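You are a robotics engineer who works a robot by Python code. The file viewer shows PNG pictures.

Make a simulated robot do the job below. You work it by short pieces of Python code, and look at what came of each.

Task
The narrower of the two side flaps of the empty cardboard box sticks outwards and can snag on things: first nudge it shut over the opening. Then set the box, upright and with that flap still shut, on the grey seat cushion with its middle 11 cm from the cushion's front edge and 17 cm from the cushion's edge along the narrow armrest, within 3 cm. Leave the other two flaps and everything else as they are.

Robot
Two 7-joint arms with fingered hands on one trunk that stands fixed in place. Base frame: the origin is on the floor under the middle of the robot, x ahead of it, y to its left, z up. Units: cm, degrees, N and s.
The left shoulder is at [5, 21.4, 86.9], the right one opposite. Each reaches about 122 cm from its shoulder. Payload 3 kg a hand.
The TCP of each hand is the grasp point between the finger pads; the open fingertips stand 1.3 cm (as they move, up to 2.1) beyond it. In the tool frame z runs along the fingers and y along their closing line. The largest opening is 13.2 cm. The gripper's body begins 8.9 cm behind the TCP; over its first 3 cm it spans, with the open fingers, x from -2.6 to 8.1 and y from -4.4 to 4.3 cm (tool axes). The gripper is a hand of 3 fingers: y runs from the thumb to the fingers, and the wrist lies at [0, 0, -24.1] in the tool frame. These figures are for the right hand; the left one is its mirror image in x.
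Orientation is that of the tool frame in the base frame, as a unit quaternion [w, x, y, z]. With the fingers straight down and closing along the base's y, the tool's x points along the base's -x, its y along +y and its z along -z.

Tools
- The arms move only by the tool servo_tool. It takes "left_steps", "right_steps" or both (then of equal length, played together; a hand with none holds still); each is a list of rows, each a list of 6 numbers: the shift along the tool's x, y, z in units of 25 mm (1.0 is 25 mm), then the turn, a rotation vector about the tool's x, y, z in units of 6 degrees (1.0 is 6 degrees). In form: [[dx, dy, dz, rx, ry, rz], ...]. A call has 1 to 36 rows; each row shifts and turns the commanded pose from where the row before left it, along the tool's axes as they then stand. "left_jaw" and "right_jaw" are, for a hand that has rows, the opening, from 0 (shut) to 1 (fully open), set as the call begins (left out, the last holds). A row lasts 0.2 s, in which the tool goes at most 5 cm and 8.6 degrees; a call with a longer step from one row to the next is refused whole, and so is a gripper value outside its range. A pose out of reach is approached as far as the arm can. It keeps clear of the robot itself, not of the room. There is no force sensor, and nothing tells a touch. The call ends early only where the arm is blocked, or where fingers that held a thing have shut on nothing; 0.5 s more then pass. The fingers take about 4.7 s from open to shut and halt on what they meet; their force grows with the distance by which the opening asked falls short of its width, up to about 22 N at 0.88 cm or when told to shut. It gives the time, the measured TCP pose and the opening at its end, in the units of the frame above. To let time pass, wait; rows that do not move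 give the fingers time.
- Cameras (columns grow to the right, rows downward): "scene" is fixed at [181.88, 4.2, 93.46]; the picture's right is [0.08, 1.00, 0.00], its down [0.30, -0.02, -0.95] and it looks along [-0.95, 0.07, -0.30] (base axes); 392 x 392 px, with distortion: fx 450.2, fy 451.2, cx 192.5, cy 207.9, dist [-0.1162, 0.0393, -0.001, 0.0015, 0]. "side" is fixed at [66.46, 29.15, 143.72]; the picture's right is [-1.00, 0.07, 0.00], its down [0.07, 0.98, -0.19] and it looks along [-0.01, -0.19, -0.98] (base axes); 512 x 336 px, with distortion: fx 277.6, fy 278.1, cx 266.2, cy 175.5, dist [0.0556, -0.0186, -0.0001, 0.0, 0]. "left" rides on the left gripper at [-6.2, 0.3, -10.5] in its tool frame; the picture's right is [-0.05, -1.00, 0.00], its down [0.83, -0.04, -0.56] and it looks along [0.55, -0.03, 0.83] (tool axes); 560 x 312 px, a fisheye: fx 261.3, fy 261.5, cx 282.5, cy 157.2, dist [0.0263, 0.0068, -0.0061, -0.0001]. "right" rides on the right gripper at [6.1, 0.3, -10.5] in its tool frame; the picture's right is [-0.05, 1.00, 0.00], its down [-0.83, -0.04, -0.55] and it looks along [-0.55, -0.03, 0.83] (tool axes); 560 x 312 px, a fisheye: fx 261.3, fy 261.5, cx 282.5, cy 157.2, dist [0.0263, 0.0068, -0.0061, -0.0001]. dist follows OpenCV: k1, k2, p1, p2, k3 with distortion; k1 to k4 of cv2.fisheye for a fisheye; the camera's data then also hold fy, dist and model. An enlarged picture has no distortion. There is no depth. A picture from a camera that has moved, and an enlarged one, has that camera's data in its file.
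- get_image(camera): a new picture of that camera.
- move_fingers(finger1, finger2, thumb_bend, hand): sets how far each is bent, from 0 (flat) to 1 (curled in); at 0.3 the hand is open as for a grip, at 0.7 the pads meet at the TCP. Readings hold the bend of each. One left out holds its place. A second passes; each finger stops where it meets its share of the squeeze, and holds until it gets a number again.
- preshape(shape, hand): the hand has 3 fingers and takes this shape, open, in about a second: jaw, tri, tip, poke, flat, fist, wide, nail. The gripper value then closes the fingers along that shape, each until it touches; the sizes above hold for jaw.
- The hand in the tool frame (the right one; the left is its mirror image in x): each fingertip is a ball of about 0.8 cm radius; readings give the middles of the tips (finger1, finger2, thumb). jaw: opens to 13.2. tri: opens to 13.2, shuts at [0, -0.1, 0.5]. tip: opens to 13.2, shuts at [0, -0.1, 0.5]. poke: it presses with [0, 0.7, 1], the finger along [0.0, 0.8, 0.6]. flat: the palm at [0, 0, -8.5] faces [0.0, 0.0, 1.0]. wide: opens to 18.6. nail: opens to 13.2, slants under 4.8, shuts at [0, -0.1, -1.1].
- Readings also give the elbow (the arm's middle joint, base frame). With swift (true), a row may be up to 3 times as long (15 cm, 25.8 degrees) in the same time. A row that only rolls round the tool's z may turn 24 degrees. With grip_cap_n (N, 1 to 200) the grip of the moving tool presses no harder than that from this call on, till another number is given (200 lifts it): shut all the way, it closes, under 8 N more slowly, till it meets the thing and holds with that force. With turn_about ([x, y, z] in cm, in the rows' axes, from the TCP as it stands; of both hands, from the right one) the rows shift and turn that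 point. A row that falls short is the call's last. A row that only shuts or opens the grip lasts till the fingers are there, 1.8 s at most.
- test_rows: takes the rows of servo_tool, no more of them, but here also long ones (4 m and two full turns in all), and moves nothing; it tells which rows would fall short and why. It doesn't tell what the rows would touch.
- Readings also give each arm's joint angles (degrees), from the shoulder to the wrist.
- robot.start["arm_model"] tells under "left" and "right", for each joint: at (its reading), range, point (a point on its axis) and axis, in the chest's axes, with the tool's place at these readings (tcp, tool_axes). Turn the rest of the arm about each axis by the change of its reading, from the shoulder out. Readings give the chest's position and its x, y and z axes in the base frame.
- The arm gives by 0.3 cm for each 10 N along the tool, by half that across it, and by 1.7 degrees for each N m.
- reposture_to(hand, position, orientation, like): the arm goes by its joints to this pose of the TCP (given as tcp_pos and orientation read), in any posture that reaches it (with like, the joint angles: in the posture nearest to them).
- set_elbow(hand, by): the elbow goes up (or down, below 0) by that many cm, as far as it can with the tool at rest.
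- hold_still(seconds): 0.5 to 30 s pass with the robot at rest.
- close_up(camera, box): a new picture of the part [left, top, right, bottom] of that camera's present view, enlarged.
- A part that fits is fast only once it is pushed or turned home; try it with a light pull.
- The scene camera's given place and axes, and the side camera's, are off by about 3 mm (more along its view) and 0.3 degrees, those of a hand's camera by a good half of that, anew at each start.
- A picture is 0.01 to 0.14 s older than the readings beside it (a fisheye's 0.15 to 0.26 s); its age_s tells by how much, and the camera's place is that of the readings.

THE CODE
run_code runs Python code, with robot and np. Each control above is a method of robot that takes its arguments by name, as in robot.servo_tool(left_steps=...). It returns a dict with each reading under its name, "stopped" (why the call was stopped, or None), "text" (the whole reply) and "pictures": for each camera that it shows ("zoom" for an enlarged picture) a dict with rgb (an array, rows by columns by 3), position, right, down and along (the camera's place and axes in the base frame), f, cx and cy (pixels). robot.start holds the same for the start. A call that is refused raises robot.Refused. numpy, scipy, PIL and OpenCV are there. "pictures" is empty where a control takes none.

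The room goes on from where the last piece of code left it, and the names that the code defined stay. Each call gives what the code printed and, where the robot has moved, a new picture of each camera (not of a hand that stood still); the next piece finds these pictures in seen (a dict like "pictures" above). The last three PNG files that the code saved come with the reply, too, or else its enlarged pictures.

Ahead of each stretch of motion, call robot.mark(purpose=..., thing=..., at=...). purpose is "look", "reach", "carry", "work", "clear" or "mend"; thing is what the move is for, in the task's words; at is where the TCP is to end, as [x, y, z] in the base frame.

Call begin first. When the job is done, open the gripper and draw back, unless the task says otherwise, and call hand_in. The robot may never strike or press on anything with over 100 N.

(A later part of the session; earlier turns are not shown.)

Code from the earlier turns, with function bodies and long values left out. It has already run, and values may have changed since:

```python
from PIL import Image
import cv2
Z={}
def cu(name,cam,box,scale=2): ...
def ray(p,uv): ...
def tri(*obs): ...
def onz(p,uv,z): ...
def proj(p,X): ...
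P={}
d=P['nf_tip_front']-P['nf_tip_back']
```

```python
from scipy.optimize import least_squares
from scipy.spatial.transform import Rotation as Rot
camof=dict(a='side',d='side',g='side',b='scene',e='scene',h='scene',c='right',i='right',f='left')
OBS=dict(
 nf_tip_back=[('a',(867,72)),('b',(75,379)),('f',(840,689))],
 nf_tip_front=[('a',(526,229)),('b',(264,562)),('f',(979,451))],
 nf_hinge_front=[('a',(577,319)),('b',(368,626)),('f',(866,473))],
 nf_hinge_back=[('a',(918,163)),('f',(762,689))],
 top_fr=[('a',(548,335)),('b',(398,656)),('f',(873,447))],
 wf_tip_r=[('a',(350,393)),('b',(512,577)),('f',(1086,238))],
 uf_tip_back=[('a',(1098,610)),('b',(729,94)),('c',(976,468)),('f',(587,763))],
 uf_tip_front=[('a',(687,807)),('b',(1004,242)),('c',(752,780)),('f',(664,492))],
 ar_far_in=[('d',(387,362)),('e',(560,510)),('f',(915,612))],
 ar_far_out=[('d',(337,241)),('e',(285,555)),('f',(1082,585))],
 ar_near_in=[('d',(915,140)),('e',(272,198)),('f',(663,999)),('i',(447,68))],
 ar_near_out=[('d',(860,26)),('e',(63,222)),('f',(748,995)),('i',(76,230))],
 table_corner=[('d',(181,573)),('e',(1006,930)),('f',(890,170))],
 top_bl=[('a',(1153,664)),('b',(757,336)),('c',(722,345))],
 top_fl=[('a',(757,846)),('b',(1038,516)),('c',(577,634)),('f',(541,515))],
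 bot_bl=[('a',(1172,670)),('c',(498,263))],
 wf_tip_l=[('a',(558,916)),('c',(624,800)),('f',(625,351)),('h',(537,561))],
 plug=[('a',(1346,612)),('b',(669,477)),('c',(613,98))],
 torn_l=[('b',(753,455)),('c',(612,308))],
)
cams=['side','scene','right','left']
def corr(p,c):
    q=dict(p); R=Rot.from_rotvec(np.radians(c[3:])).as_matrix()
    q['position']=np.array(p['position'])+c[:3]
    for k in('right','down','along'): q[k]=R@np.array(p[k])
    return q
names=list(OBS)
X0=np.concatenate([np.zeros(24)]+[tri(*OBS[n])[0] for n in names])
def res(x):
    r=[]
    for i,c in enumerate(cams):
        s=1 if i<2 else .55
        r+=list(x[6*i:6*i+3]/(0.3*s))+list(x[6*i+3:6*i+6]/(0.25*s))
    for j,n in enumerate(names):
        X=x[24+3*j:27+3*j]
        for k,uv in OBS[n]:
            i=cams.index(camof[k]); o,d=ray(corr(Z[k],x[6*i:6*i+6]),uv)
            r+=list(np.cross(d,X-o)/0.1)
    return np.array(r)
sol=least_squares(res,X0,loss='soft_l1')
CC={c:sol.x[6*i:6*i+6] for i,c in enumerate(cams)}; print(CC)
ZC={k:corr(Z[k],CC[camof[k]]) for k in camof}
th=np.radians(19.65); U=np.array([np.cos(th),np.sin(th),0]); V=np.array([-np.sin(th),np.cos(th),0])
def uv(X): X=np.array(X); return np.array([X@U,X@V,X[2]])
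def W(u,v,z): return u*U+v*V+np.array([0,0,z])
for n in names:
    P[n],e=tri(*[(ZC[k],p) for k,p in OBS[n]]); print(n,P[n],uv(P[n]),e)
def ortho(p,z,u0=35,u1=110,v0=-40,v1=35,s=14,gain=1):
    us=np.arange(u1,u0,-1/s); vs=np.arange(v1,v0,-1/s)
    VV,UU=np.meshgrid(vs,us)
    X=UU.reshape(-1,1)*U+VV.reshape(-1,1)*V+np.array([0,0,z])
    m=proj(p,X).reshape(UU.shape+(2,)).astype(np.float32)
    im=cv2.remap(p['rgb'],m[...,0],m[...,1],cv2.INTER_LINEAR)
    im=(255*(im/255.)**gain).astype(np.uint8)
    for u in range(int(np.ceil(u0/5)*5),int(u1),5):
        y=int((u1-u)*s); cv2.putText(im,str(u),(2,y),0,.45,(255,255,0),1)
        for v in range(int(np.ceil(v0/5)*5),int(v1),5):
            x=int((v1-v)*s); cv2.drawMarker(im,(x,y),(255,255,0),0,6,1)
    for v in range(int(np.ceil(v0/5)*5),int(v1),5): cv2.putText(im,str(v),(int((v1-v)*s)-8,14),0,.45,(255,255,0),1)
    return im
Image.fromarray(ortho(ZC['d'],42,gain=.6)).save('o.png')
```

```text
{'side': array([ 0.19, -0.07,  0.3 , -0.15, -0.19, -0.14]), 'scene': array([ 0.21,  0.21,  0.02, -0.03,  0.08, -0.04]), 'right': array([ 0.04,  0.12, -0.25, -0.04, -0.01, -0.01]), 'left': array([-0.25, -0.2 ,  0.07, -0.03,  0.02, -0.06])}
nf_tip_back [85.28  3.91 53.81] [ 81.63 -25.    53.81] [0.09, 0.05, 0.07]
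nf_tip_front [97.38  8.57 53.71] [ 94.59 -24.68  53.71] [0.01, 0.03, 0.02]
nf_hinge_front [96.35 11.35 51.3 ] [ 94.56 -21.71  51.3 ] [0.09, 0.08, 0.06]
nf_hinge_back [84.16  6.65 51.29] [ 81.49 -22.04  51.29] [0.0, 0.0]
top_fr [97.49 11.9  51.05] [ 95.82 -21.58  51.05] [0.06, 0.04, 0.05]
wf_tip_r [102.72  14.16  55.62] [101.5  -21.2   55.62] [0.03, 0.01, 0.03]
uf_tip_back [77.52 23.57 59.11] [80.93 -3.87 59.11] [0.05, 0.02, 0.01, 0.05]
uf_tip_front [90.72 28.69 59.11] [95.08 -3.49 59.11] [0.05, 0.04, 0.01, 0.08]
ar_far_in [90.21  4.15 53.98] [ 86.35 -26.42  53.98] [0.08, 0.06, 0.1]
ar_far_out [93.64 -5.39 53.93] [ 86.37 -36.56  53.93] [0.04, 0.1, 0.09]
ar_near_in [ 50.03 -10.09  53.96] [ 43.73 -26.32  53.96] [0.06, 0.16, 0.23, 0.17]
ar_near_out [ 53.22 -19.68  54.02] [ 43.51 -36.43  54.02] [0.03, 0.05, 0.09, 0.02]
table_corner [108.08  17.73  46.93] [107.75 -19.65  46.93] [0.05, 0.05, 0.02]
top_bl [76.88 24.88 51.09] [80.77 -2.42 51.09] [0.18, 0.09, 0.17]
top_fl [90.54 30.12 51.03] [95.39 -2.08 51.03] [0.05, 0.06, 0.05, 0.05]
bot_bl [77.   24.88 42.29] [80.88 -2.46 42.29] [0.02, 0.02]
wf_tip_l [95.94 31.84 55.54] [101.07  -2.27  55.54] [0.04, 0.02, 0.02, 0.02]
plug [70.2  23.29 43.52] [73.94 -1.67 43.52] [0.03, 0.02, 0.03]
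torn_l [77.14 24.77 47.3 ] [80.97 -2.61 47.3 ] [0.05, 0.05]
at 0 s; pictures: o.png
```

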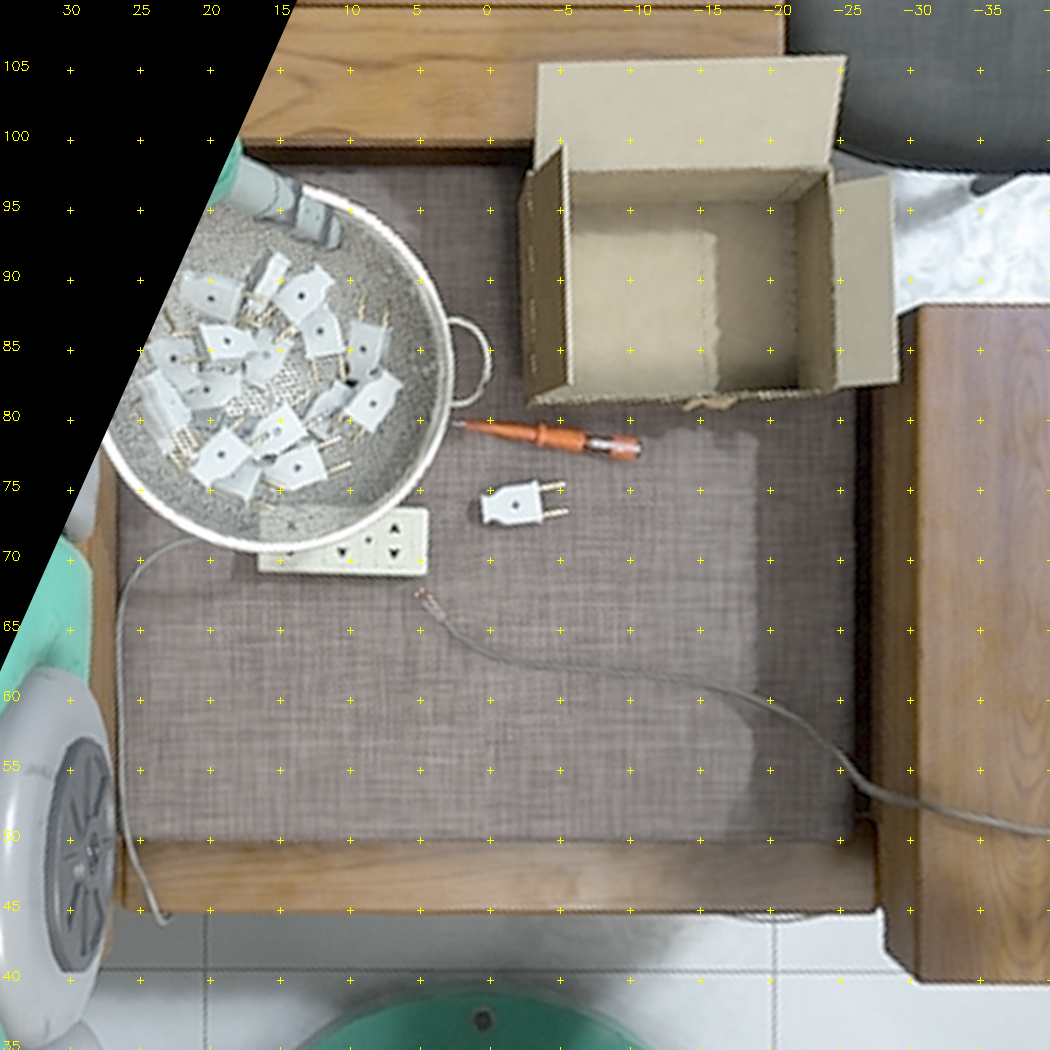

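```python
cu('j','scene',[5,80,100,175],3)
cu('k','scene',[165,235,245,285],3)
cu('l','side',[195,0,275,90],2)
def onplane(p,uvp,n,c):
    o,d=ray(p,uvp); return o+d*(c-o@n)/(d@n)
# torn wall top
for px in [(292,545),(335,528),(380,523),(430,525),(480,522),(540,507),(600,499),(650,487),(700,481),(750,457)]:
    print('torn',uv(onplane(ZC['b'],px,U,81.1)))
# cord
cs=[(700,402),(650,391),(600,386),(550,388),(500,393),(450,398),(400,403),(350,410),(300,418),(250,425),(200,430),(100,428),(65,420)]
cg=np.array([(620,230),(610,275),(585,320),(570,380),(560,440),(561,510),(573,575),(592,640),(612,700),(635,765),(657,830),(672,890),(677,940),(672,998)],float)
t=np.linspace(0,len(cg)-1,400); cgi=np.stack([np.interp(t,np.arange(len(cg)),cg[:,i]) for i in(0,1)],1)
for px in cs:
    best=min((tri((ZC['b'],px),(ZC['g'],tuple(q))) for q in cgi),key=lambda r:r[1][0])
    print('cord',uv(best[0]),best[1])
print('bottom', uv(onz(ZC['b'],(395,966),42.2)),uv(onz(ZC['b'],(173,725),42.2)))
```

```text
torn [ 81.1  -18.18  47.22]
torn [ 81.1 -16.8  47.5]
torn [ 81.1  -15.35  47.39]
torn [ 81.1  -13.72  47.02]
torn [ 81.1  -12.07  46.81]
torn [ 81.1  -10.06  46.93]
torn [81.1  -8.02 46.82]
torn [81.1 -6.3 46.9]
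torn [81.1  -4.56 46.78]
torn [81.1  -2.82 47.27]
cord [65.2   3.38 42.07] [0.91, 0.91]
cord [64.75  2.62 42.36] [0.01, 0.01]
cord [63.87  1.06 42.48] [0.02, 0.02]
cord [63.21 -0.58 42.43] [0.01, 0.01]
cord [62.76 -2.36 42.37] [0.02, 0.02]
cord [62.46 -4.17 42.37] [0.01, 0.01]
cord [62.27 -6.05 42.43] [0.02, 0.02]
cord [62.1  -7.89 42.41] [0.0, 0.0]
cord [61.92 -9.71 42.35] [0.01, 0.01]
cord [ 61.73 -11.55  42.34] [0.02, 0.02]
cord [ 61.48 -13.34  42.37] [0.02, 0.02]
cord [ 60.8  -16.75  42.77] [0.01, 0.01]
cord [ 60.42 -17.9   43.12] [0.02, 0.02]
bottom [ 95.83 -21.6   42.2 ] [ 81.13 -22.01  42.2 ]
at 0 s; pictures: j.png, k.png, l.png
```

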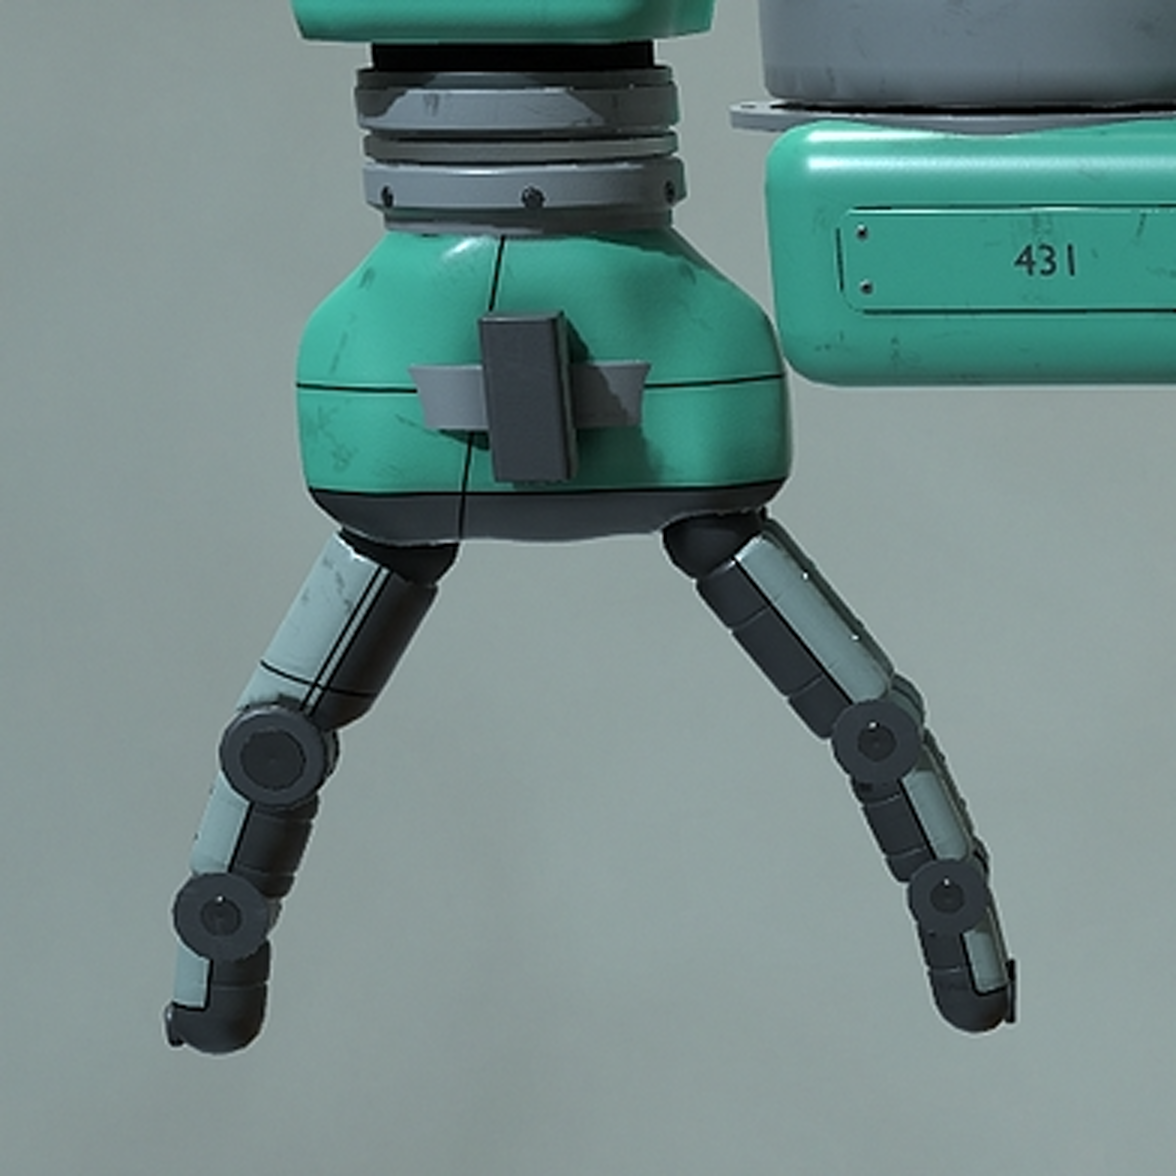

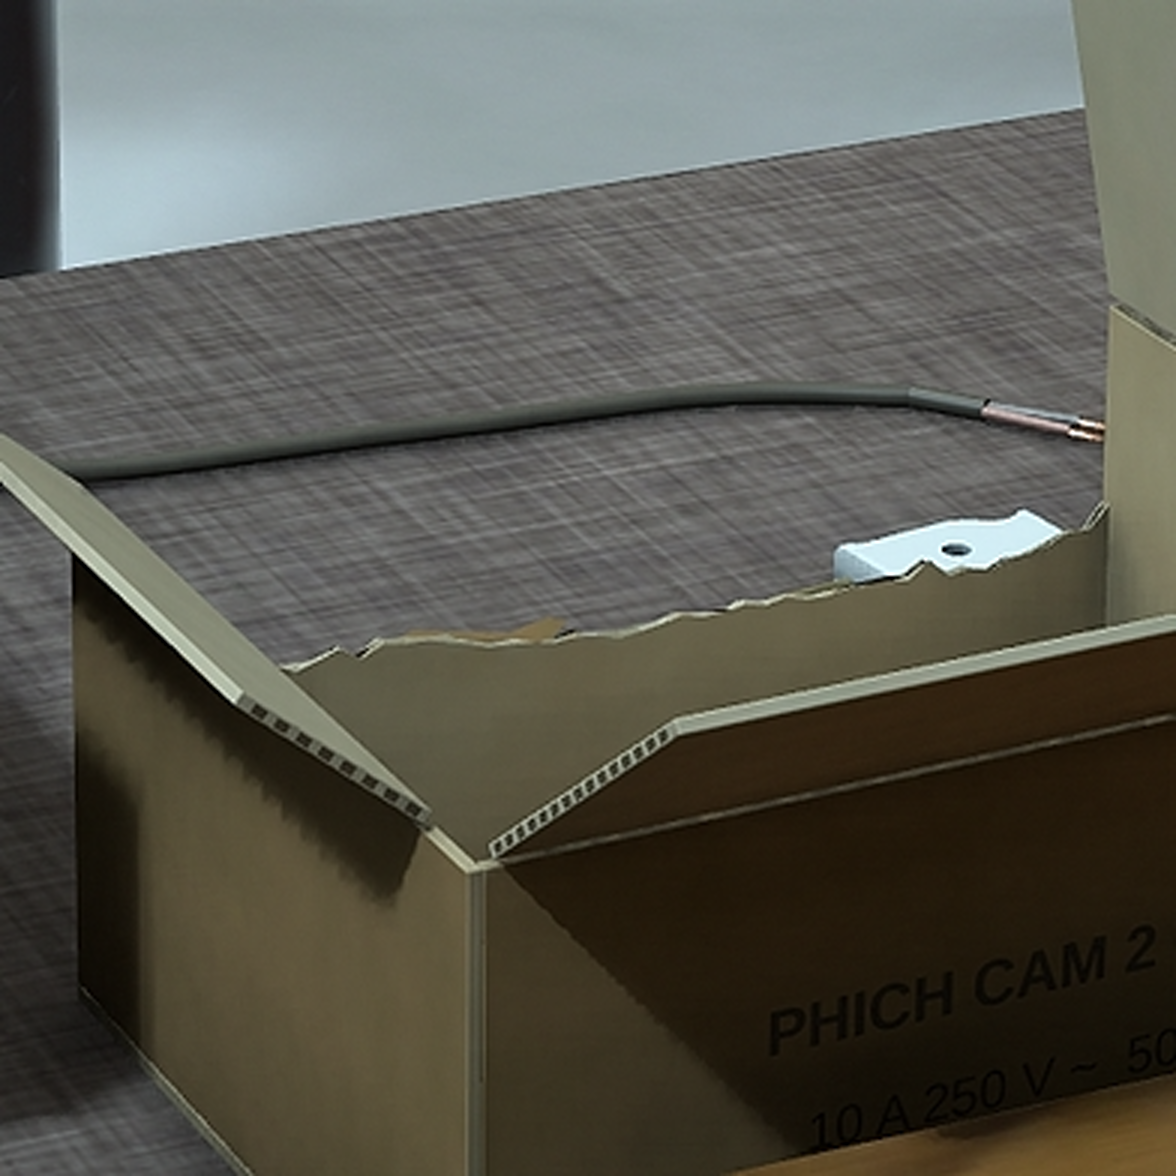

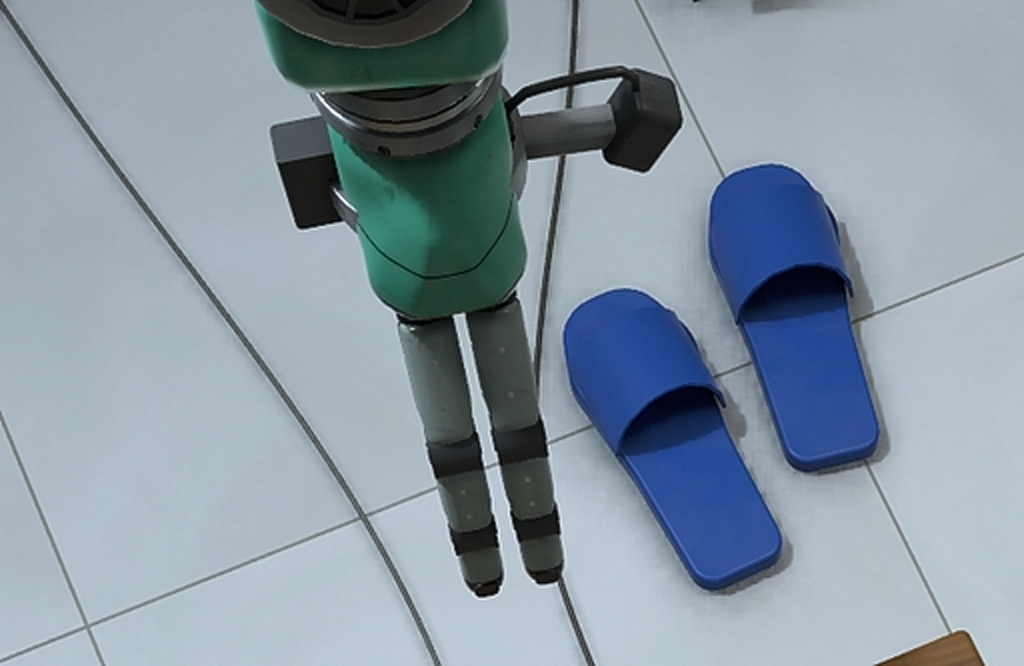

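```python
from scipy.spatial.transform import Slerp
from math import comb
def q2R(q): return Rot.from_quat([q[1],q[2],q[3],q[0]])
S=dict(robot.start)
def pose(h): return np.array(S[h+'_tcp_pos'],float),q2R(S[h+'_orientation'])
def rows_from(p,R,path):
    rows=[]
    for p2,R2 in path:
        rows.append([float(x) for x in list(R.inv().apply(p2-p)/2.5)+list(np.degrees((R.inv()*R2).as_rotvec())/6)])
        p,R=p2,R2
    return rows
def bez(pts,R0,R1,n,rot=(0,0.85)):
    pts=np.array(pts,float);k=len(pts)-1
    t=np.linspace(0,1,400)
    C=sum(comb(k,i)*((1-t)**(k-i)*t**i)[:,None]*pts[i] for i in range(k+1))
    L=np.r_[0,np.cumsum(np.linalg.norm(np.diff(C,axis=0),axis=1))]
    sl=Slerp([0,1],Rot.concatenate([R0,R1])); out=[]
    for j in range(1,n+1):
        a=j/n; s=a*a*(3-2*a)
        b=np.clip((a-rot[0])/(rot[1]-rot[0]),0,1); b=b*b*(3-2*b)
        out.append((np.array([np.interp(s*L[-1],L,C[:,i]) for i in range(3)]),sl(b)))
    return out
def mx(rows):
    r=np.array(rows); return np.linalg.norm(r[:,:3],axis=1).max()*2.5,np.linalg.norm(r[:,3:],axis=1).max()*6
def go(**kw):
    r=robot.servo_tool(**kw); S.update({k:v for k,v in r.items() if k!='pictures'}); print(r['text']); return r
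Zv=np.array([0,0,1.])
tb=np.radians(21.2); Ub=np.array([np.cos(tb),np.sin(tb),0]); Vb=np.array([-np.sin(tb),np.cos(tb),0])
Rr=Rot.from_matrix(np.stack([-Ub,Vb,-Zv],1))
Rl=Rot.from_matrix(np.stack([Vb,Ub,-Zv],1))
H=W(90.2,-21.7,51.1)
def ball2tcp(dv,dz): return H+Vb*(dv-7.42)+Zv*(dz+0.47)
p0,R0=pose('right'); g=ball2tcp(-5.3,1.9)
pathA=bez([p0,p0+(g-p0)*[.6,.6,0]-Zv*2,g+Zv*15,g+Zv*8,g],R0,Rr,16)
rowsA=rows_from(p0,R0,pathA); print(g,mx(rowsA))
for p,_ in pathA: print(uv(p))
print(robot.test_rows(right_steps=rowsA)['text'])
pl,Rl0=pose('left')
tp=[(W(81.1,-11.6,68),Rl),(W(81.1,-11.6,45.3),Rl),(W(81.1,-11.6,52),Rl),(W(53.8,-8.5,52),Rl),(W(53.8,-8.5,45.3),Rl),(W(53.8,-8.5,66),Rl)]
print(robot.test_rows(left_steps=rows_from(pl,Rl0,tp))['text'])
```

```text
[96.84 -1.96 53.47] (np.float64(3.798434733820865), np.float64(1.4217931130852084))
[ 62.56 -44.58  72.08]
[ 63.77 -44.15  71.94]
[ 65.65 -43.46  71.71]
[ 68.08 -42.58  71.4 ]
[ 70.95 -41.54  70.99]
[ 74.15 -40.37  70.47]
[ 77.54 -39.14  69.76]
[ 80.99 -37.89  68.79]
[ 84.31 -36.68  67.41]
[ 87.2  -35.63  65.39]
[ 89.19 -34.91  62.71]
[ 90.15 -34.56  59.81]
[ 90.47 -34.44  57.23]
[ 90.54 -34.42  55.22]
[ 90.54 -34.42  53.93]
[ 90.54 -34.42  53.47]
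right hand would fall short: row 7, 8, 9, 10, 11, 12, 13, 15 (row 7: the arm can't take that pose from this posture; short by 0.8 cm and 0.0 degrees; no clear posture reaches the last pose from here)
right fingertips at the last pose, as now bent (base frame): [[93.0, 4.6, 53.1], [95.3, 5.5, 53.1], [99.5, -8.9, 53.1]]
every row is in reach
left fingertips at the last pose, as now bent (base frame): [[60.9, 11.7, 65.5], [60.0, 13.9, 65.5], [46.6, 7.4, 65.6]]
at 0 s; pictures: scene, side
```

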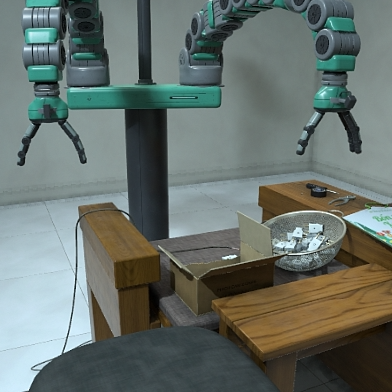

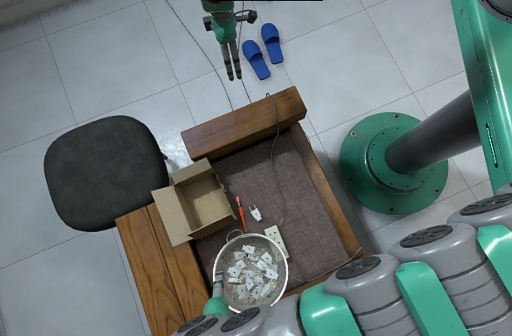

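```python
AM=robot.start['arm_model']; CH=np.array(robot.start['chest position'])
def fk(h,q,allp=False):
    m=AM[h]; R=Rot.identity(); t=np.zeros(3); pts=[]
    for i in range(7):
        a=np.array(m['axis'][i]);a=a/np.linalg.norm(a);p=np.array(m['point'][i])
        pts.append(R.apply(p)+t+CH)
        Ri=Rot.from_rotvec(a*np.radians(q[i]-m['at'][i]))
        t=t+R.apply(p-Ri.apply(p)); R=R*Ri
    out=R.apply(m['tcp'])+t+CH,R*Rot.from_matrix(np.array(m['tool_axes']).T)
    return (out+(np.array(pts),)) if allp else out
def ik(h,p,R,q0=None):
    rg=np.array(AM[h]['range']); q0=np.array(AM[h]['at'] if q0 is None else q0)
    mid=rg.mean(1);hw=(rg[:,1]-rg[:,0])/2
    def f(q):
        a,b=fk(h,q); return np.r_[a-p,np.degrees((b.inv()*R).as_rotvec())*.5,0.1*((q-mid)/hw)**4]
    s=least_squares(f,np.clip(q0,rg[:,0]+.1,rg[:,1]-.1),bounds=(rg[:,0],rg[:,1]))
    return s.x,np.linalg.norm(s.fun[:3]),np.linalg.norm(s.fun[3:6])*2
for lean in (0,10,15,20,25,30):
    R=Rot.from_rotvec(-Vb*np.radians(lean))*Rr
    for p in (ball2tcp(-5.3,9),ball2tcp(-5.3,1.9),ball2tcp(0,3.2),ball2tcp(2.4,.9)):
        print(lean,p,*ik('right',p,R))
for p,R in tp: print('L',p,*ik('left',p,R))
```

```text
0 [96.84 -1.96 60.57] [-14.61  37.    -4.18 -17.    -0.59  18.83 -99.35] 14.030310836973026 16.363935254782195
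0 [96.84 -1.96 53.47] [-14.89  37.    -3.67  -9.83  -0.69  11.05 -99.45] 17.947799785357613 16.97065265455404
0 [94.93  2.98 54.77] [-18.08  37.    -3.73 -10.8   -0.68  12.56 -96.22] 16.720112075297482 16.421649696271167
0 [94.06  5.22 52.47] [-19.64  37.    -3.57  -8.33  -0.71   9.99 -94.78] 17.975239021387726 16.53097710661768
10 [96.84 -1.96 60.57] [ -14.42   37.     -3.69  -15.11    1.13   11.44 -100.69] 12.581292650703976 12.020202058403282
10 [96.84 -1.96 53.47] [ -14.72   37.     -3.17   -7.35    1.1     3.17 -101.01] 16.803953780953417 12.529819744569716
10 [94.93  2.98 54.77] [-17.99  37.    -3.34  -8.21   0.49   4.42 -97.26] 15.492241839873612 12.056112003634256
10 [94.06  5.22 52.47] [-19.62  37.    -3.19  -5.81   0.18   2.   -95.64] 16.85535845561924 12.040203233473196
15 [96.84 -1.96 60.57] [ -14.3    37.     -3.43  -13.6     2.24    6.99 -101.67] 11.918179454018064 10.071125295956707
15 [96.84 -1.96 53.47] [ -14.65   37.     -2.84   -5.98    2.28   -0.93 -102.17] 16.33118813662305 10.385413567564909
15 [94.93  2.98 54.77] [-17.97  37.    -3.09  -6.78   1.27   0.13 -98.04] 14.978454868983338 9.953371382075785
15 [94.06  5.22 52.47] [-19.63  37.    -2.94  -4.42   0.79  -2.18 -96.27] 16.396114517986465 9.860477400821686
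20 [96.84 -1.96 60.57] [ -14.19   37.     -3.12  -11.94    3.62    2.34 -102.99] 11.329840524540574 8.210068298914887
20 [96.84 -1.96 53.47] [ -14.59   37.     -2.46   -4.53    3.77   -5.14 -103.7 ] 15.93455377876648 8.30092657422415
20 [94.93  2.98 54.77] [-17.94  37.    -2.79  -5.24   2.27  -4.28 -99.08] 14.54294788189237 7.907691406110592
20 [94.06  5.22 52.47] [-19.65  37.    -2.64  -2.96   1.57  -6.46 -97.13] 16.013788000400805 7.725383486819047
25 [96.84 -1.96 60.57] [ -14.08   37.     -2.74  -10.14    5.41   -2.5  -104.81] 10.82980459476235 6.447191337949466
25 [96.84 -1.96 53.47] [ -14.53   37.     -2.02   -3.      5.7    -9.4  -105.73] 15.621643221088352 6.29720751957739
25 [94.93  2.98 54.77] [ -17.93   37.     -2.43   -3.63    3.59   -8.81 -100.5 ] 14.19471029552093 5.924950703602362
25 [94.06  5.22 52.47] [-19.69  37.    -2.29  -1.44   2.61 -10.83 -98.29] 15.715544196662387 5.638373647041449
30 [96.84 -1.96 60.57] [ -13.97   37.     -2.28   -8.18    7.84   -7.49 -107.36] 10.433215781147206 4.801462773941005
30 [96.84 -1.96 53.47] [ -14.46   37.     -1.55   -1.41    8.25  -13.69 -108.45] 15.399365635540375 4.451686300528461
30 [94.93  2.98 54.77] [ -17.91   37.     -2.03   -1.94    5.38  -13.41 -102.45] 13.942244767236115 4.033122879786957
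30 [94.06  5.22 52.47] [-19.71  37.    -1.92   0.14   4.02 -15.26 -99.86] 15.50765335054587 3.626473127786737
L [80.28 16.35 68.  ] [-4.71 30.68 -1.33  6.7  -0.17 20.27 24.97] 0.00053221794138744 0.0007696113530743392
L [80.28 16.35 45.3 ] [ -4.66  37.    -1.39  24.23  -0.05 -10.81  24.95] 12.108996123124673 7.234750297132897
L [80.28 16.35 52.  ] [-4.63 37.   -1.45 17.74 -0.05 -2.55 24.97] 6.6854155720275035 5.464865234136026
L [53.53 10.09 52.  ] [  7.34  37.   -36.    37.     6.08  -8.92  42.59] 5.235296864162375 8.12478850715537
L [53.53 10.09 45.3 ] [  7.22  37.   -36.    37.     5.71  -9.7   42.99] 9.75485458585175 7.3116261223519805
L [53.53 10.09 66.  ] [  6.73  25.91 -36.    37.    13.03   6.13  38.09] 7.88644460297734 13.205184620415768
at 0 s; pictures: none, as the robot has not moved
```

```python
def Rlean(l): return Rot.from_rotvec(-Vb*np.radians(l))*Rr
def b2t(dv,dz,R): return H+Vb*dv+Zv*dz-R.apply([0,7.42,0.47])
for lean in (10,20,30,40):
    R=Rlean(lean); g=b2t(-5.3,1.9,R)
    pa=bez([p0,p0+(g-p0)*[.6,.6,0]-Zv*2,g+Zv*15,g+Zv*8,g],R0,R,16)+[(b2t(0,3.2,R),R),(b2t(2.4,.9,R),R),(b2t(2.4,8,R),R)]
    print(lean,robot.test_rows(right_steps=rows_from(p0,R0,pa))['text'])
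def ik2(h,p,R,q0=None):
    rg=np.array(AM[h]['range']+[[-40,10]]); q0=np.array(AM[h]['at']+[0] if q0 is None else q0)
    mid=rg.mean(1);hw=(rg[:,1]-rg[:,0])/2
    def f(q):
        a,b=fk(h,q); return np.r_[a+Zv*q[7]-p,np.degrees((b.inv()*R).as_rotvec())*.5,0.1*((q-mid)/hw)**4]
    s=least_squares(f,np.clip(q0,rg[:,0]+.1,rg[:,1]-.1),bounds=(rg[:,0],rg[:,1]))
    return s.x,round(np.linalg.norm(s.fun[:3]),2),round(np.linalg.norm(s.fun[3:6])*2,2)
for lean in (0,10,20,30,40):
    R=Rlean(lean); print(lean,*ik2('right',b2t(-5.3,1.9,R),R))
for p,R in tp: print('L',p,*ik2('left',p,R))
```

```text
10 right hand would fall short: row 8, 9, 10, 11, 12, 13, 14, 15, 16, 17, 18, 19 (row 8: the arm can't take that pose from this posture; short by 0.9 cm and 0.0 degrees; no clear posture reaches the last pose from here; it does with the tool turned by [11.0, -28.0, 0.0] degrees about the base axes)
right fingertips at the last pose, as now bent (base frame): [[90.3, 11.8, 59.0], [92.5, 12.6, 59.4], [96.7, -1.7, 59.3]]
20 right hand would fall short: row 10, 11, 12, 13, 14, 15, 16, 17, 18, 19 (row 10: the arm can't take that pose from this posture; short by 3.0 cm and 2.0 degrees; no clear posture reaches the last pose from here; it does with the tool turned by [13.0, -6.0, 4.0] degrees about the base axes)
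right fingertips at the last pose, as now bent (base frame): [[90.3, 11.8, 58.8], [92.4, 12.6, 59.6], [96.7, -1.7, 59.2]]
30 right hand would fall short: row 13, 14, 15, 16, 17, 18 (row 13: joint 2 at its end (1 is at the shoulder); short by 1.9 cm and 0.0 degrees; another posture of the arm reaches the last pose)
right fingertips at the last pose, as now bent (base frame): [[90.4, 11.8, 58.6], [92.3, 12.6, 59.8], [96.7, -1.7, 59.3]]
40 every row is in reach
right fingertips at the last pose, as now bent (base frame): [[90.5, 11.9, 58.4], [92.2, 12.5, 60.0], [96.7, -1.7, 59.2]]
0 [-14.18  22.41  -4.84 -17.    -1.1   33.6  -99.04 -31.54] 10.0 16.19
10 [-13.72  22.41  -4.63 -17.     0.63  27.93 -99.93 -32.33] 7.67 11.99
20 [ -13.25   22.42   -4.38  -17.      2.71   22.12 -101.28  -33.41] 5.36 7.99
30 [ -12.74   22.45   -4.04  -17.      5.34   16.07 -103.3   -34.8 ] 3.07 4.3
40 [ -12.2    22.56   -3.56  -17.      8.94    9.68 -106.41  -36.53] 0.81 1.04
L [80.28 16.35 68.  ] [-4.62 22.25 -1.45 12.49 -0.28 22.92 25.05 -7.58] 0.0 0.0
L [80.28 16.35 45.3 ] [ -4.68  24.11  -1.35  11.52  -0.28  22.02  25.01 -28.49] 0.0 0.0
L [80.28 16.35 52.  ] [ -4.62  22.37  -1.45  12.43  -0.28  22.85  25.05 -23.46] 0.0 0.0
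L [53.53 10.09 52.  ] [  7.38  37.   -36.    37.     6.18  -8.72  42.48  -1.51] 4.93 8.33
L [53.53 10.09 45.3 ] [  7.38  37.   -36.    37.     6.18  -8.72  42.48  -8.21] 4.93 8.33
L [53.53 10.09 66.  ] [  7.44  37.   -36.    37.     6.37  -8.37  42.27  10.  ] 5.37 8.7
at 0 s; pictures: scene, side
```

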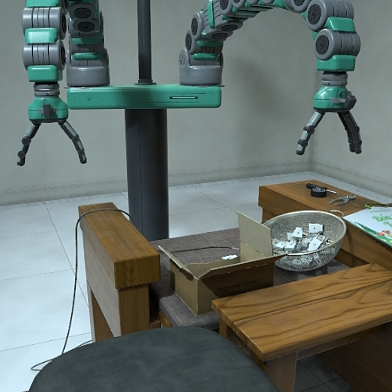

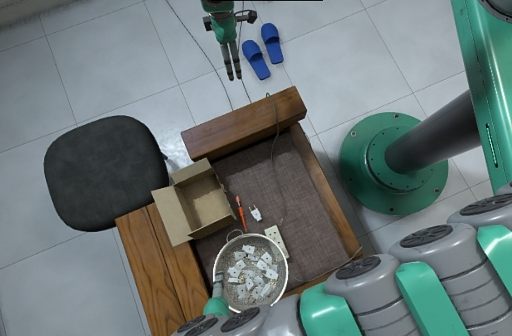

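```python
def LL(l): return Rot.from_rotvec(-Vb*np.radians(l))*Rl
H=W(90.0,-21.7,51.1)
TH=np.array([0,-2.4,0.8])
def t2t(dv,dz,R,du=0): return H+Vb*dv+Zv*dz+Ub*du-R.apply(TH)
for lean in (15,20,25,30,35):
    R=LL(lean); g=t2t(-5.4,7,R)
    pa=bez([pl,pl+(g-pl)*[.3,.5,0]-Zv*1,g+Zv*8-Ub*2,g],Rl0,R,21)+[(t2t(-5.4,1.9,R),R),(t2t(0,3.2,R),R),(t2t(2.4,.9,R),R),(t2t(2.4,5,R),R)]
    print(lean,mx(rows_from(pl,Rl0,pa[:21])),robot.test_rows(left_steps=rows_from(pl,Rl0,pa))['text'])
```

```text
15 (np.float64(3.5198039757137263), np.float64(6.547319851965279)) left hand would fall short: row 15, 16, 17, 18, 19, 20, 21, 22, 23, 24, 25 (row 15: the arm can't take that pose from this posture; short by 1.4 cm and 2.0 degrees; no clear posture reaches the last pose from here; it does with the tool turned by [5.0, -14.0, 0.0] degrees about the base axes)
left fingertips at the last pose, as now bent (base frame): [[100.4, 14.4, 58.8], [99.5, 16.7, 58.8], [86.5, 10.3, 55.1]]
20 (np.float64(3.5149964481593092), np.float64(6.626022593483975)) left hand would fall short: row 16, 17, 18, 19, 20, 21, 22, 23, 24, 25 (row 16: the arm can't take that pose from this posture; short by 0.4 cm and 0.0 degrees; no clear posture reaches the last pose from here; it does with the tool turned by [13.0, -6.0, 4.0] degrees about the base axes)
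left fingertips at the last pose, as now bent (base frame): [[100.1, 14.3, 59.6], [99.3, 16.6, 59.6], [86.6, 10.3, 54.6]]
25 (np.float64(3.5104975406137107), np.float64(6.725826167936182)) left hand would fall short: row 18, 19, 20, 21, 22, 23 (row 18: joint 2 at its end (1 is at the shoulder); short by 1.5 cm and 0.0 degrees; another posture of the arm reaches the last pose)
left fingertips at the last pose, as now bent (base frame): [[99.8, 14.2, 60.4], [98.9, 16.4, 60.4], [86.7, 10.4, 54.2]]
30 (np.float64(3.5063417587769368), np.float64(6.845783555826435)) left hand would fall short: row 20, 21, 22 (row 20: joint 2 at its end (1 is at the shoulder); short by 0.7 cm and 0.0 degrees; another posture of the arm reaches the last pose)
left fingertips at the last pose, as now bent (base frame): [[99.4, 14.0, 61.2], [98.5, 16.3, 61.2], [86.9, 10.5, 53.8]]
35 (np.float64(3.5025609121996677), np.float64(6.984827255084987)) left hand would fall short: row 22 (row 22: joint 2 at its end (1 is at the shoulder); short by 1.5 cm and 0.0 degrees; another posture of the arm reaches the last pose)
left fingertips at the last pose, as now bent (base frame): [[99.0, 13.9, 61.9], [98.1, 16.1, 61.9], [87.1, 10.5, 53.4]]
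at 0 s; pictures: scene, side
```

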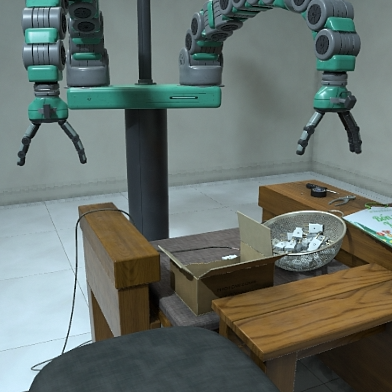

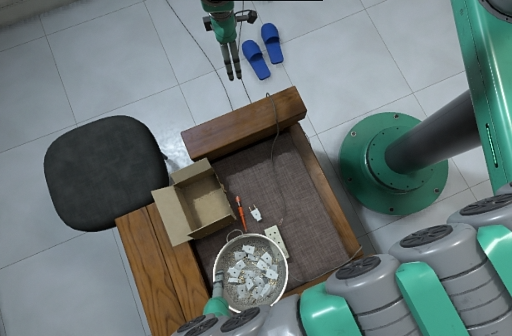

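```python
F2=np.array([1.22,7.41,0.51]);F1=np.array([-1.22,7.40,0.53]);THo=np.array([0,-7.52,.38])
def LF(lean,yaw=20,roll=0): return Rot.from_rotvec(-Ub*np.radians(roll))*Rot.from_rotvec(-Vb*np.radians(lean))*Rot.from_rotvec(-Zv*np.radians(yaw))*Rl
H=W(90.4,-21.7,51.1)
def f2t(dv,dz,R,du=0): return H+Vb*dv+Zv*dz+Ub*du-R.apply(F2)
def show(path):
    for p,R in path: print('tcp',uv(p),'f2',uv(p+R.apply(F2)),'f1',uv(p+R.apply(F1)),'th',uv(p+R.apply(THo)))
for lean,roll in ((12,3),(16,3),(20,3),(20,6),(24,3)):
    R=LF(lean,20,roll); g=f2t(-5.1,0.7,R)
    pa=bez([pl,pl+(g-pl)*[.5,.5,0]-Zv*1,g+Zv*20,g+Zv*12,g],Rl0,R,18)+[(f2t(0,3.2,R),R),(f2t(2.4,.9,R),R),(f2t(2.4,5,R),R),(W(81.1,-11.7,45.3),Rl)]
    print(lean,roll,mx(rows_from(pl,Rl0,pa[:18])),robot.test_rows(left_steps=rows_from(pl,Rl0,pa))['text'])
    show(pa[17:18])
```

```text
12 3 (np.float64(4.7083314796062545), np.float64(9.514465514851555)) left hand would fall short: row 18 (row 18: joint 2 at its end (1 is at the shoulder); short by 0.4 cm and 0.0 degrees; another posture of the arm reaches the last pose)
left fingertips at the last pose, as now bent (base frame): [[87.7, 17.9, 44.7], [86.8, 20.1, 44.7], [73.3, 13.6, 44.8]]
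tcp [ 83.18 -25.66  50.69] f2 [ 90.54 -26.8   51.8 ] f1 [ 89.78 -29.12  51.73] th [ 76.28 -23.38  48.72]
16 3 (np.float64(4.725337599709583), np.float64(9.54641630542822)) every row is in reach
left fingertips at the last pose, as now bent (base frame): [[87.7, 17.9, 44.8], [86.8, 20.1, 44.8], [73.3, 13.6, 44.9]]
tcp [ 83.27 -25.69  50.19] f2 [ 90.54 -26.8   51.8 ] f1 [ 89.79 -29.12  51.67] th [ 76.52 -23.42  47.74]
20 3 (np.float64(4.742101674725444), np.float64(9.59022367615293)) every row is in reach
left fingertips at the last pose, as now bent (base frame): [[87.6, 17.9, 44.7], [86.8, 20.1, 44.7], [73.3, 13.6, 44.8]]
tcp [ 83.4  -25.71  49.69] f2 [ 90.54 -26.8   51.8 ] f1 [ 89.81 -29.12  51.61] th [ 76.82 -23.47  46.78]
20 6 (np.float64(4.752613517768406), np.float64(9.549599053758488)) every row is in reach
left fingertips at the last pose, as now bent (base frame): [[87.7, 17.9, 44.8], [86.8, 20.1, 44.8], [73.3, 13.6, 44.9]]
tcp [ 83.4  -25.82  49.62] f2 [ 90.54 -26.8   51.8 ] f1 [ 89.81 -29.13  51.73] th [ 76.83 -23.73  46.59]
24 3 (np.float64(4.758541657288919), np.float64(9.645714764597665)) every row is in reach
left fingertips at the last pose, as now bent (base frame): [[87.7, 17.9, 44.7], [86.8, 20.1, 44.7], [73.4, 13.6, 44.8]]
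tcp [ 83.56 -25.73  49.19] f2 [ 90.54 -26.8   51.8 ] f1 [ 89.84 -29.12  51.56] th [ 77.19 -23.5   45.84]
at 0 s; pictures: scene, side
```

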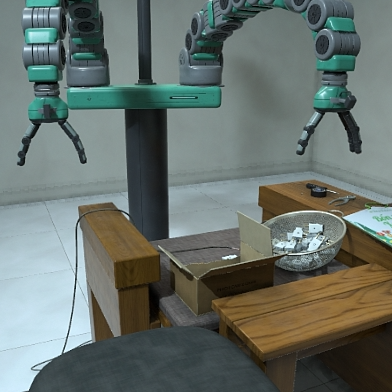

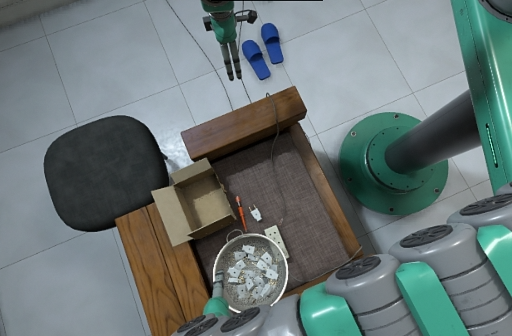

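```python
from scipy.spatial import cKDTree
def quad(a,b,c,n=50):
    s,t=np.meshgrid(np.linspace(0,1,n),np.linspace(0,1,n)); return a+s.reshape(-1,1)*(b-a)+t.reshape(-1,1)*(c-a)
tbr=W(81.15,-22.0,51.05)
OB=dict(nflap=quad(P['nf_hinge_back'],P['nf_hinge_front'],P['nf_tip_back']),
 uflap=quad(P['top_bl'],P['top_fl'],P['uf_tip_back']),
 wflap=quad(P['top_fr'],P['top_fl'],P['wf_tip_r']),
 rwall=quad(tbr,P['top_fr'],tbr-Zv*9),
 fwall=quad(tbr-Zv*3.6,P['torn_l'],tbr-Zv*9),
 arm=np.r_[quad(W(60,-26.35,54),W(86.5,-26.35,54),W(60,-36.5,54),90),quad(W(60,-26.35,54),W(86.5,-26.35,54),W(60,-26.35,44),90),quad(W(86.5,-26.35,54),W(86.5,-36.5,54),W(86.5,-26.35,44))],
 sd=quad(W(78,-10.8,43.6),W(79.7,2,43.2),W(78.6,-10.8,43.4)))
KD={k:cKDTree(v) for k,v in OB.items()}
def chain(pts): 
    pts=np.array(pts,float); return np.concatenate([np.linspace(pts[i],pts[i+1],10) for i in range(len(pts)-1)])
HP=np.r_[chain([[1.22,7.41,.5],[1.22,7.2,-1.4],[1.22,5.9,-4.5],[1.22,2.8,-8.8]]),chain([[-1.22,7.41,.5],[-1.22,7.2,-1.4],[-1.22,5.9,-4.5],[-1.22,2.8,-8.8]]),chain([[0,-7.5,.4],[0,-7.3,-1.45],[0,-5.9,-4.6],[0,-2.75,-8.9]]),chain([[0,0,-10],[-7.3,0,-9.8]])]
def clear(path):
    return {k:round(float(min(t.query(p+R.apply(HP))[0].min() for p,R in path))-.9,2) for k,t in KD.items()}
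RN=LF(15,21,3); g=f2t(-5.2,0.8,RN)
pa=bez([pl,pl+(g-pl)*[.55,.55,0]-Zv*2,g+Zv*18,g+Zv*12,g+Zv*6,g],Rl0,RN,24,rot=(0,.78))
rows=rows_from(pl,Rl0,pa); c=clear(pa); print(mx(rows),c)
t=robot.test_rows(left_steps=rows)['text']; print(t)
if 'every row' in t and min(c.values())>0.7:
    robot.mark(purpose='reach',thing='narrower side flap of the cardboard box',at=[float(x) for x in g])
    r=go(left_steps=rows); CMD=(g,RN)
    p,R=pose('left'); print(p-g,np.degrees((R.inv()*RN).magnitude()))
    cu('m','scene',[140,200,280,340],3)
```

```text
(np.float64(3.508804661757119), np.float64(7.878644761907324)) {'nflap': 0.98, 'uflap': 10.62, 'wflap': 6.64, 'rwall': 3.88, 'fwall': 3.92, 'arm': 0.9, 'sd': 12.42}
every row is in reach
left fingertips at the last pose, as now bent (base frame): [[94.4, 2.8, 51.8], [94.4, 5.2, 51.9], [80.0, 3.9, 48.0]]
t: 5.3
left_tcp_pos: [86.95, 3.91, 50.32]
left_orientation: [0.077, 0.697, 0.705, 0.106]
left_grip_width: 13.16
left_shape: jaw
left_bend: [0.3, 0.3, 0.3]
left_fingertips: [[-1.22, 7.4, 0.53], [1.22, 7.41, 0.51], [0.01, -7.52, 0.38]]
left_joint angles: [-9.0, 36.0, -3.6, 0.4, -10.1, 19.0, 20.7]
left_elbow: [58.3, 8.86, 89.67]
right_tcp_pos: [73.56, -21.26, 72.14]
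right_orientation: [0.0, -0.072, 0.997, -0.001]
right_grip_width: 13.2
right_shape: jaw
right_bend: [0.3, 0.3, 0.3]
right_fingertips: [[1.2, 7.44, 0.49], [-1.19, 7.41, 0.43], [-0.04, -7.46, 0.42]]
right_joint angles: [-8.8, 20.7, 7.2, 15.3, -8.0, 18.8, -97.7]
right_elbow: [54.88, -21.55, 117.18]
left joints allow a turn about the tool's z of: [190.0, -160.0]
chest position: [0.03, -0.02, 95.42]
chest axes: [[1.0, 0.0, 0.0], [0.0, 1.0, 0.0], [0.0, 0.0, 1.0]]
[-0.1   0.07 -0.09] 0.32851517468458513
at 5 s; pictures: scene, left, side, m.png
```

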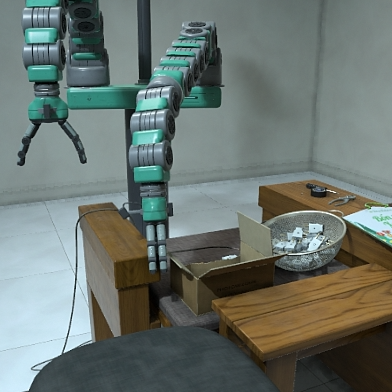

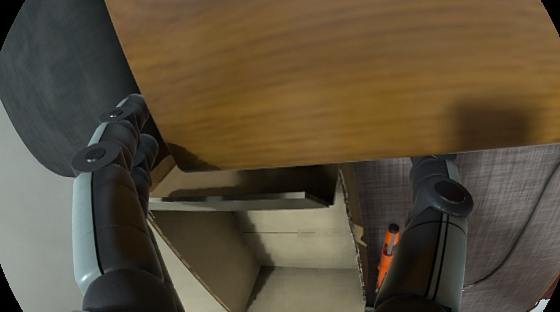

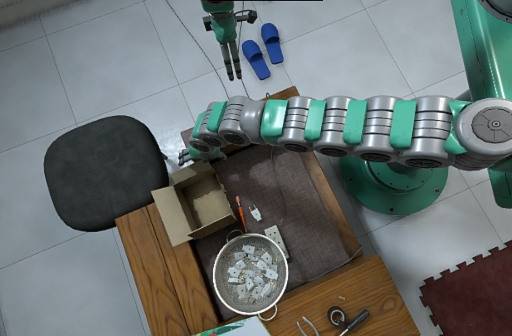

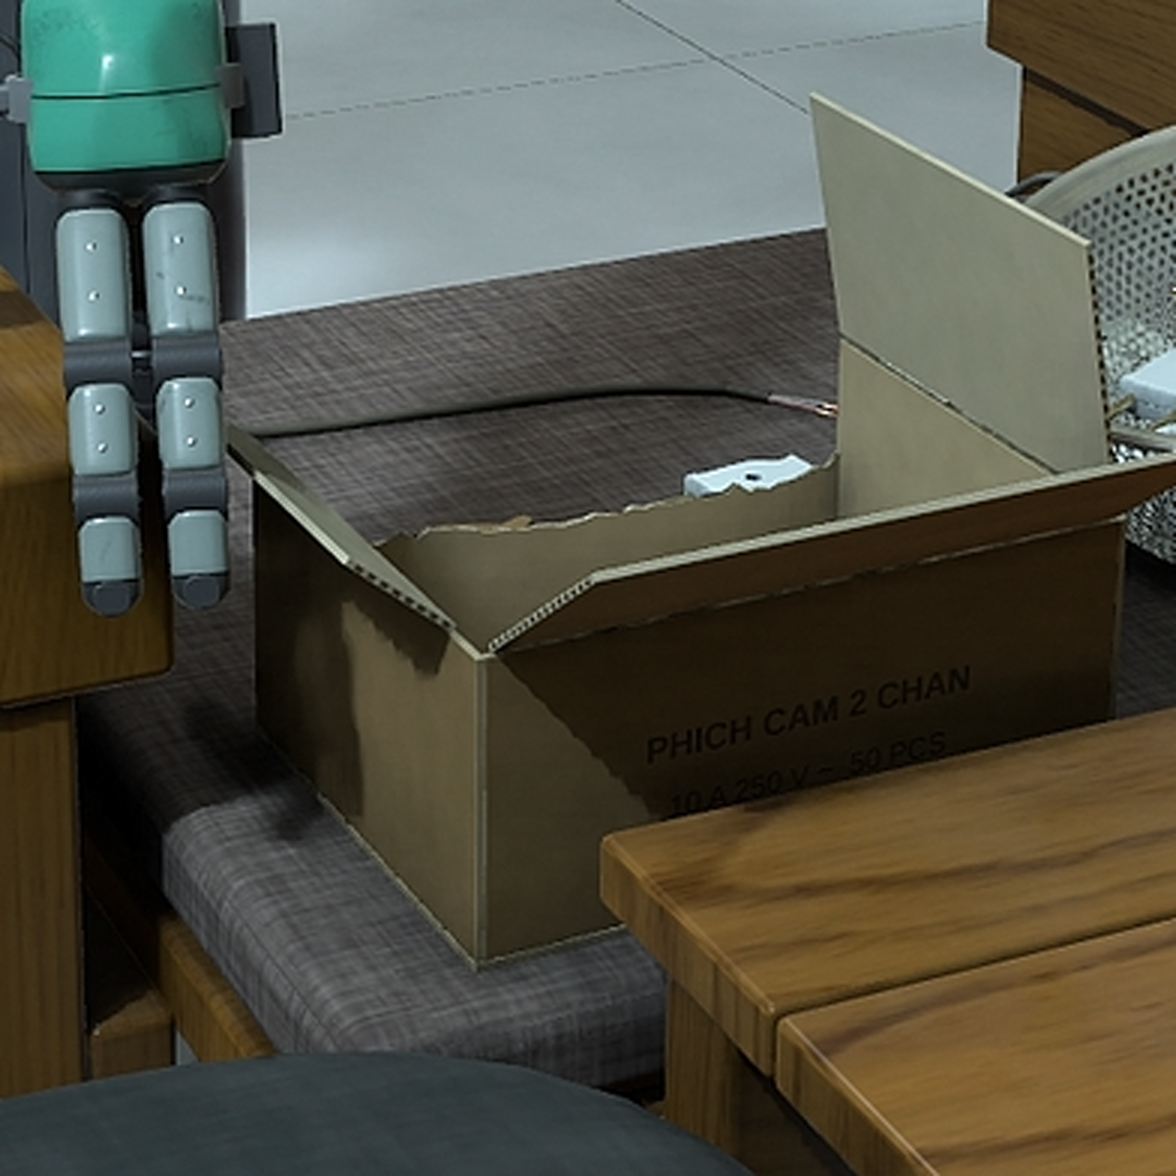

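```python
p,R=pose('left'); print(proj(corr(Z['m'],CC['scene']),[p+R.apply(F2),p+R.apply(F1)]))
arc=[(-4.7,.75),(-4.2,.95),(-3.75,1.5),(-3.25,2.1),(-2.65,2.65),(-1.95,3.05),(-1.2,3.3),(-.4,3.35),(.4,3.2),(1.15,2.9),(1.8,2.45),(2.25,1.95),(2.5,1.55),(2.62,1.3)]
rolls=np.interp(range(len(arc)),[0,5,12,13],[3,3,10,10])
pa=[(f2t(a,b,LF(15,21,r_)),LF(15,21,r_)) for (a,b),r_ in zip(arc,rolls)]
rows=rows_from(*CMD,pa); print(clear(pa)); show(pa[-1:])
t=robot.test_rows(left_steps=rows)['text']; print(t)
if 'every row' in t:
    robot.mark(purpose='work',thing='narrower side flap of the cardboard box',at=[float(x) for x in pa[-1][0]])
    r=go(left_steps=rows); CMD=pa[-1]
    p,R=pose('left'); print(p-CMD[0],np.degrees((R.inv()*CMD[1]).magnitude())); show([(p,R)])
    cu('m','scene',[150,200,290,340],3)
```

```text
[[210.34 583.03]
 [115.59 591.01]]
{'nflap': -0.75, 'uflap': 11.37, 'wflap': 4.7, 'rwall': 0.68, 'fwall': 3.81, 'arm': 0.87, 'sd': 6.14}
tcp [ 83.06 -18.03  50.75] f2 [ 90.33 -19.08  52.4 ] f1 [ 89.54 -21.39  52.55] th [ 76.32 -15.94  48.13]
every row is in reach
left fingertips at the last pose, as now bent (base frame): [[91.6, 10.1, 52.5], [91.5, 12.5, 52.4], [77.3, 10.7, 48.1]]
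t: 8.5
left_tcp_pos: [84.3, 11.07, 50.7]
left_orientation: [0.133, 0.688, 0.708, 0.084]
left_grip_width: 13.16
left_shape: jaw
left_bend: [0.3, 0.3, 0.3]
left_fingertips: [[-1.22, 7.4, 0.53], [1.22, 7.41, 0.51], [0.01, -7.52, 0.38]]
left_joint angles: [0.3, 30.9, -5.1, 9.8, 0.1, 9.9, 11.3]
left_elbow: [58.57, 15.98, 95.97]
right_tcp_pos: [73.56, -21.23, 72.14]
right_orientation: [0.0, -0.072, 0.997, -0.001]
right_grip_width: 13.2
right_shape: jaw
right_bend: [0.3, 0.3, 0.3]
right_fingertips: [[1.2, 7.44, 0.49], [-1.19, 7.41, 0.43], [-0.04, -7.46, 0.42]]
right_joint angles: [-8.8, 20.7, 7.1, 15.3, -8.0, 18.8, -97.7]
right_elbow: [54.88, -21.55, 117.18]
left joints allow a turn about the tool's z of: [200.0, -180.0]
chest position: [0.03, -0.02, 95.42]
chest axes: [[1.0, 0.0, 0.0], [0.0, 1.0, 0.0], [0.0, 0.0, 1.0]]
[ 0.01  0.12 -0.05] 0.19910461516686134
tcp [ 83.11 -17.92  50.7 ] f2 [ 90.38 -18.96  52.37] f1 [ 89.6  -21.26  52.52] th [ 76.37 -15.85  48.07]
at 8 s; pictures: scene, left, side, m.png
```

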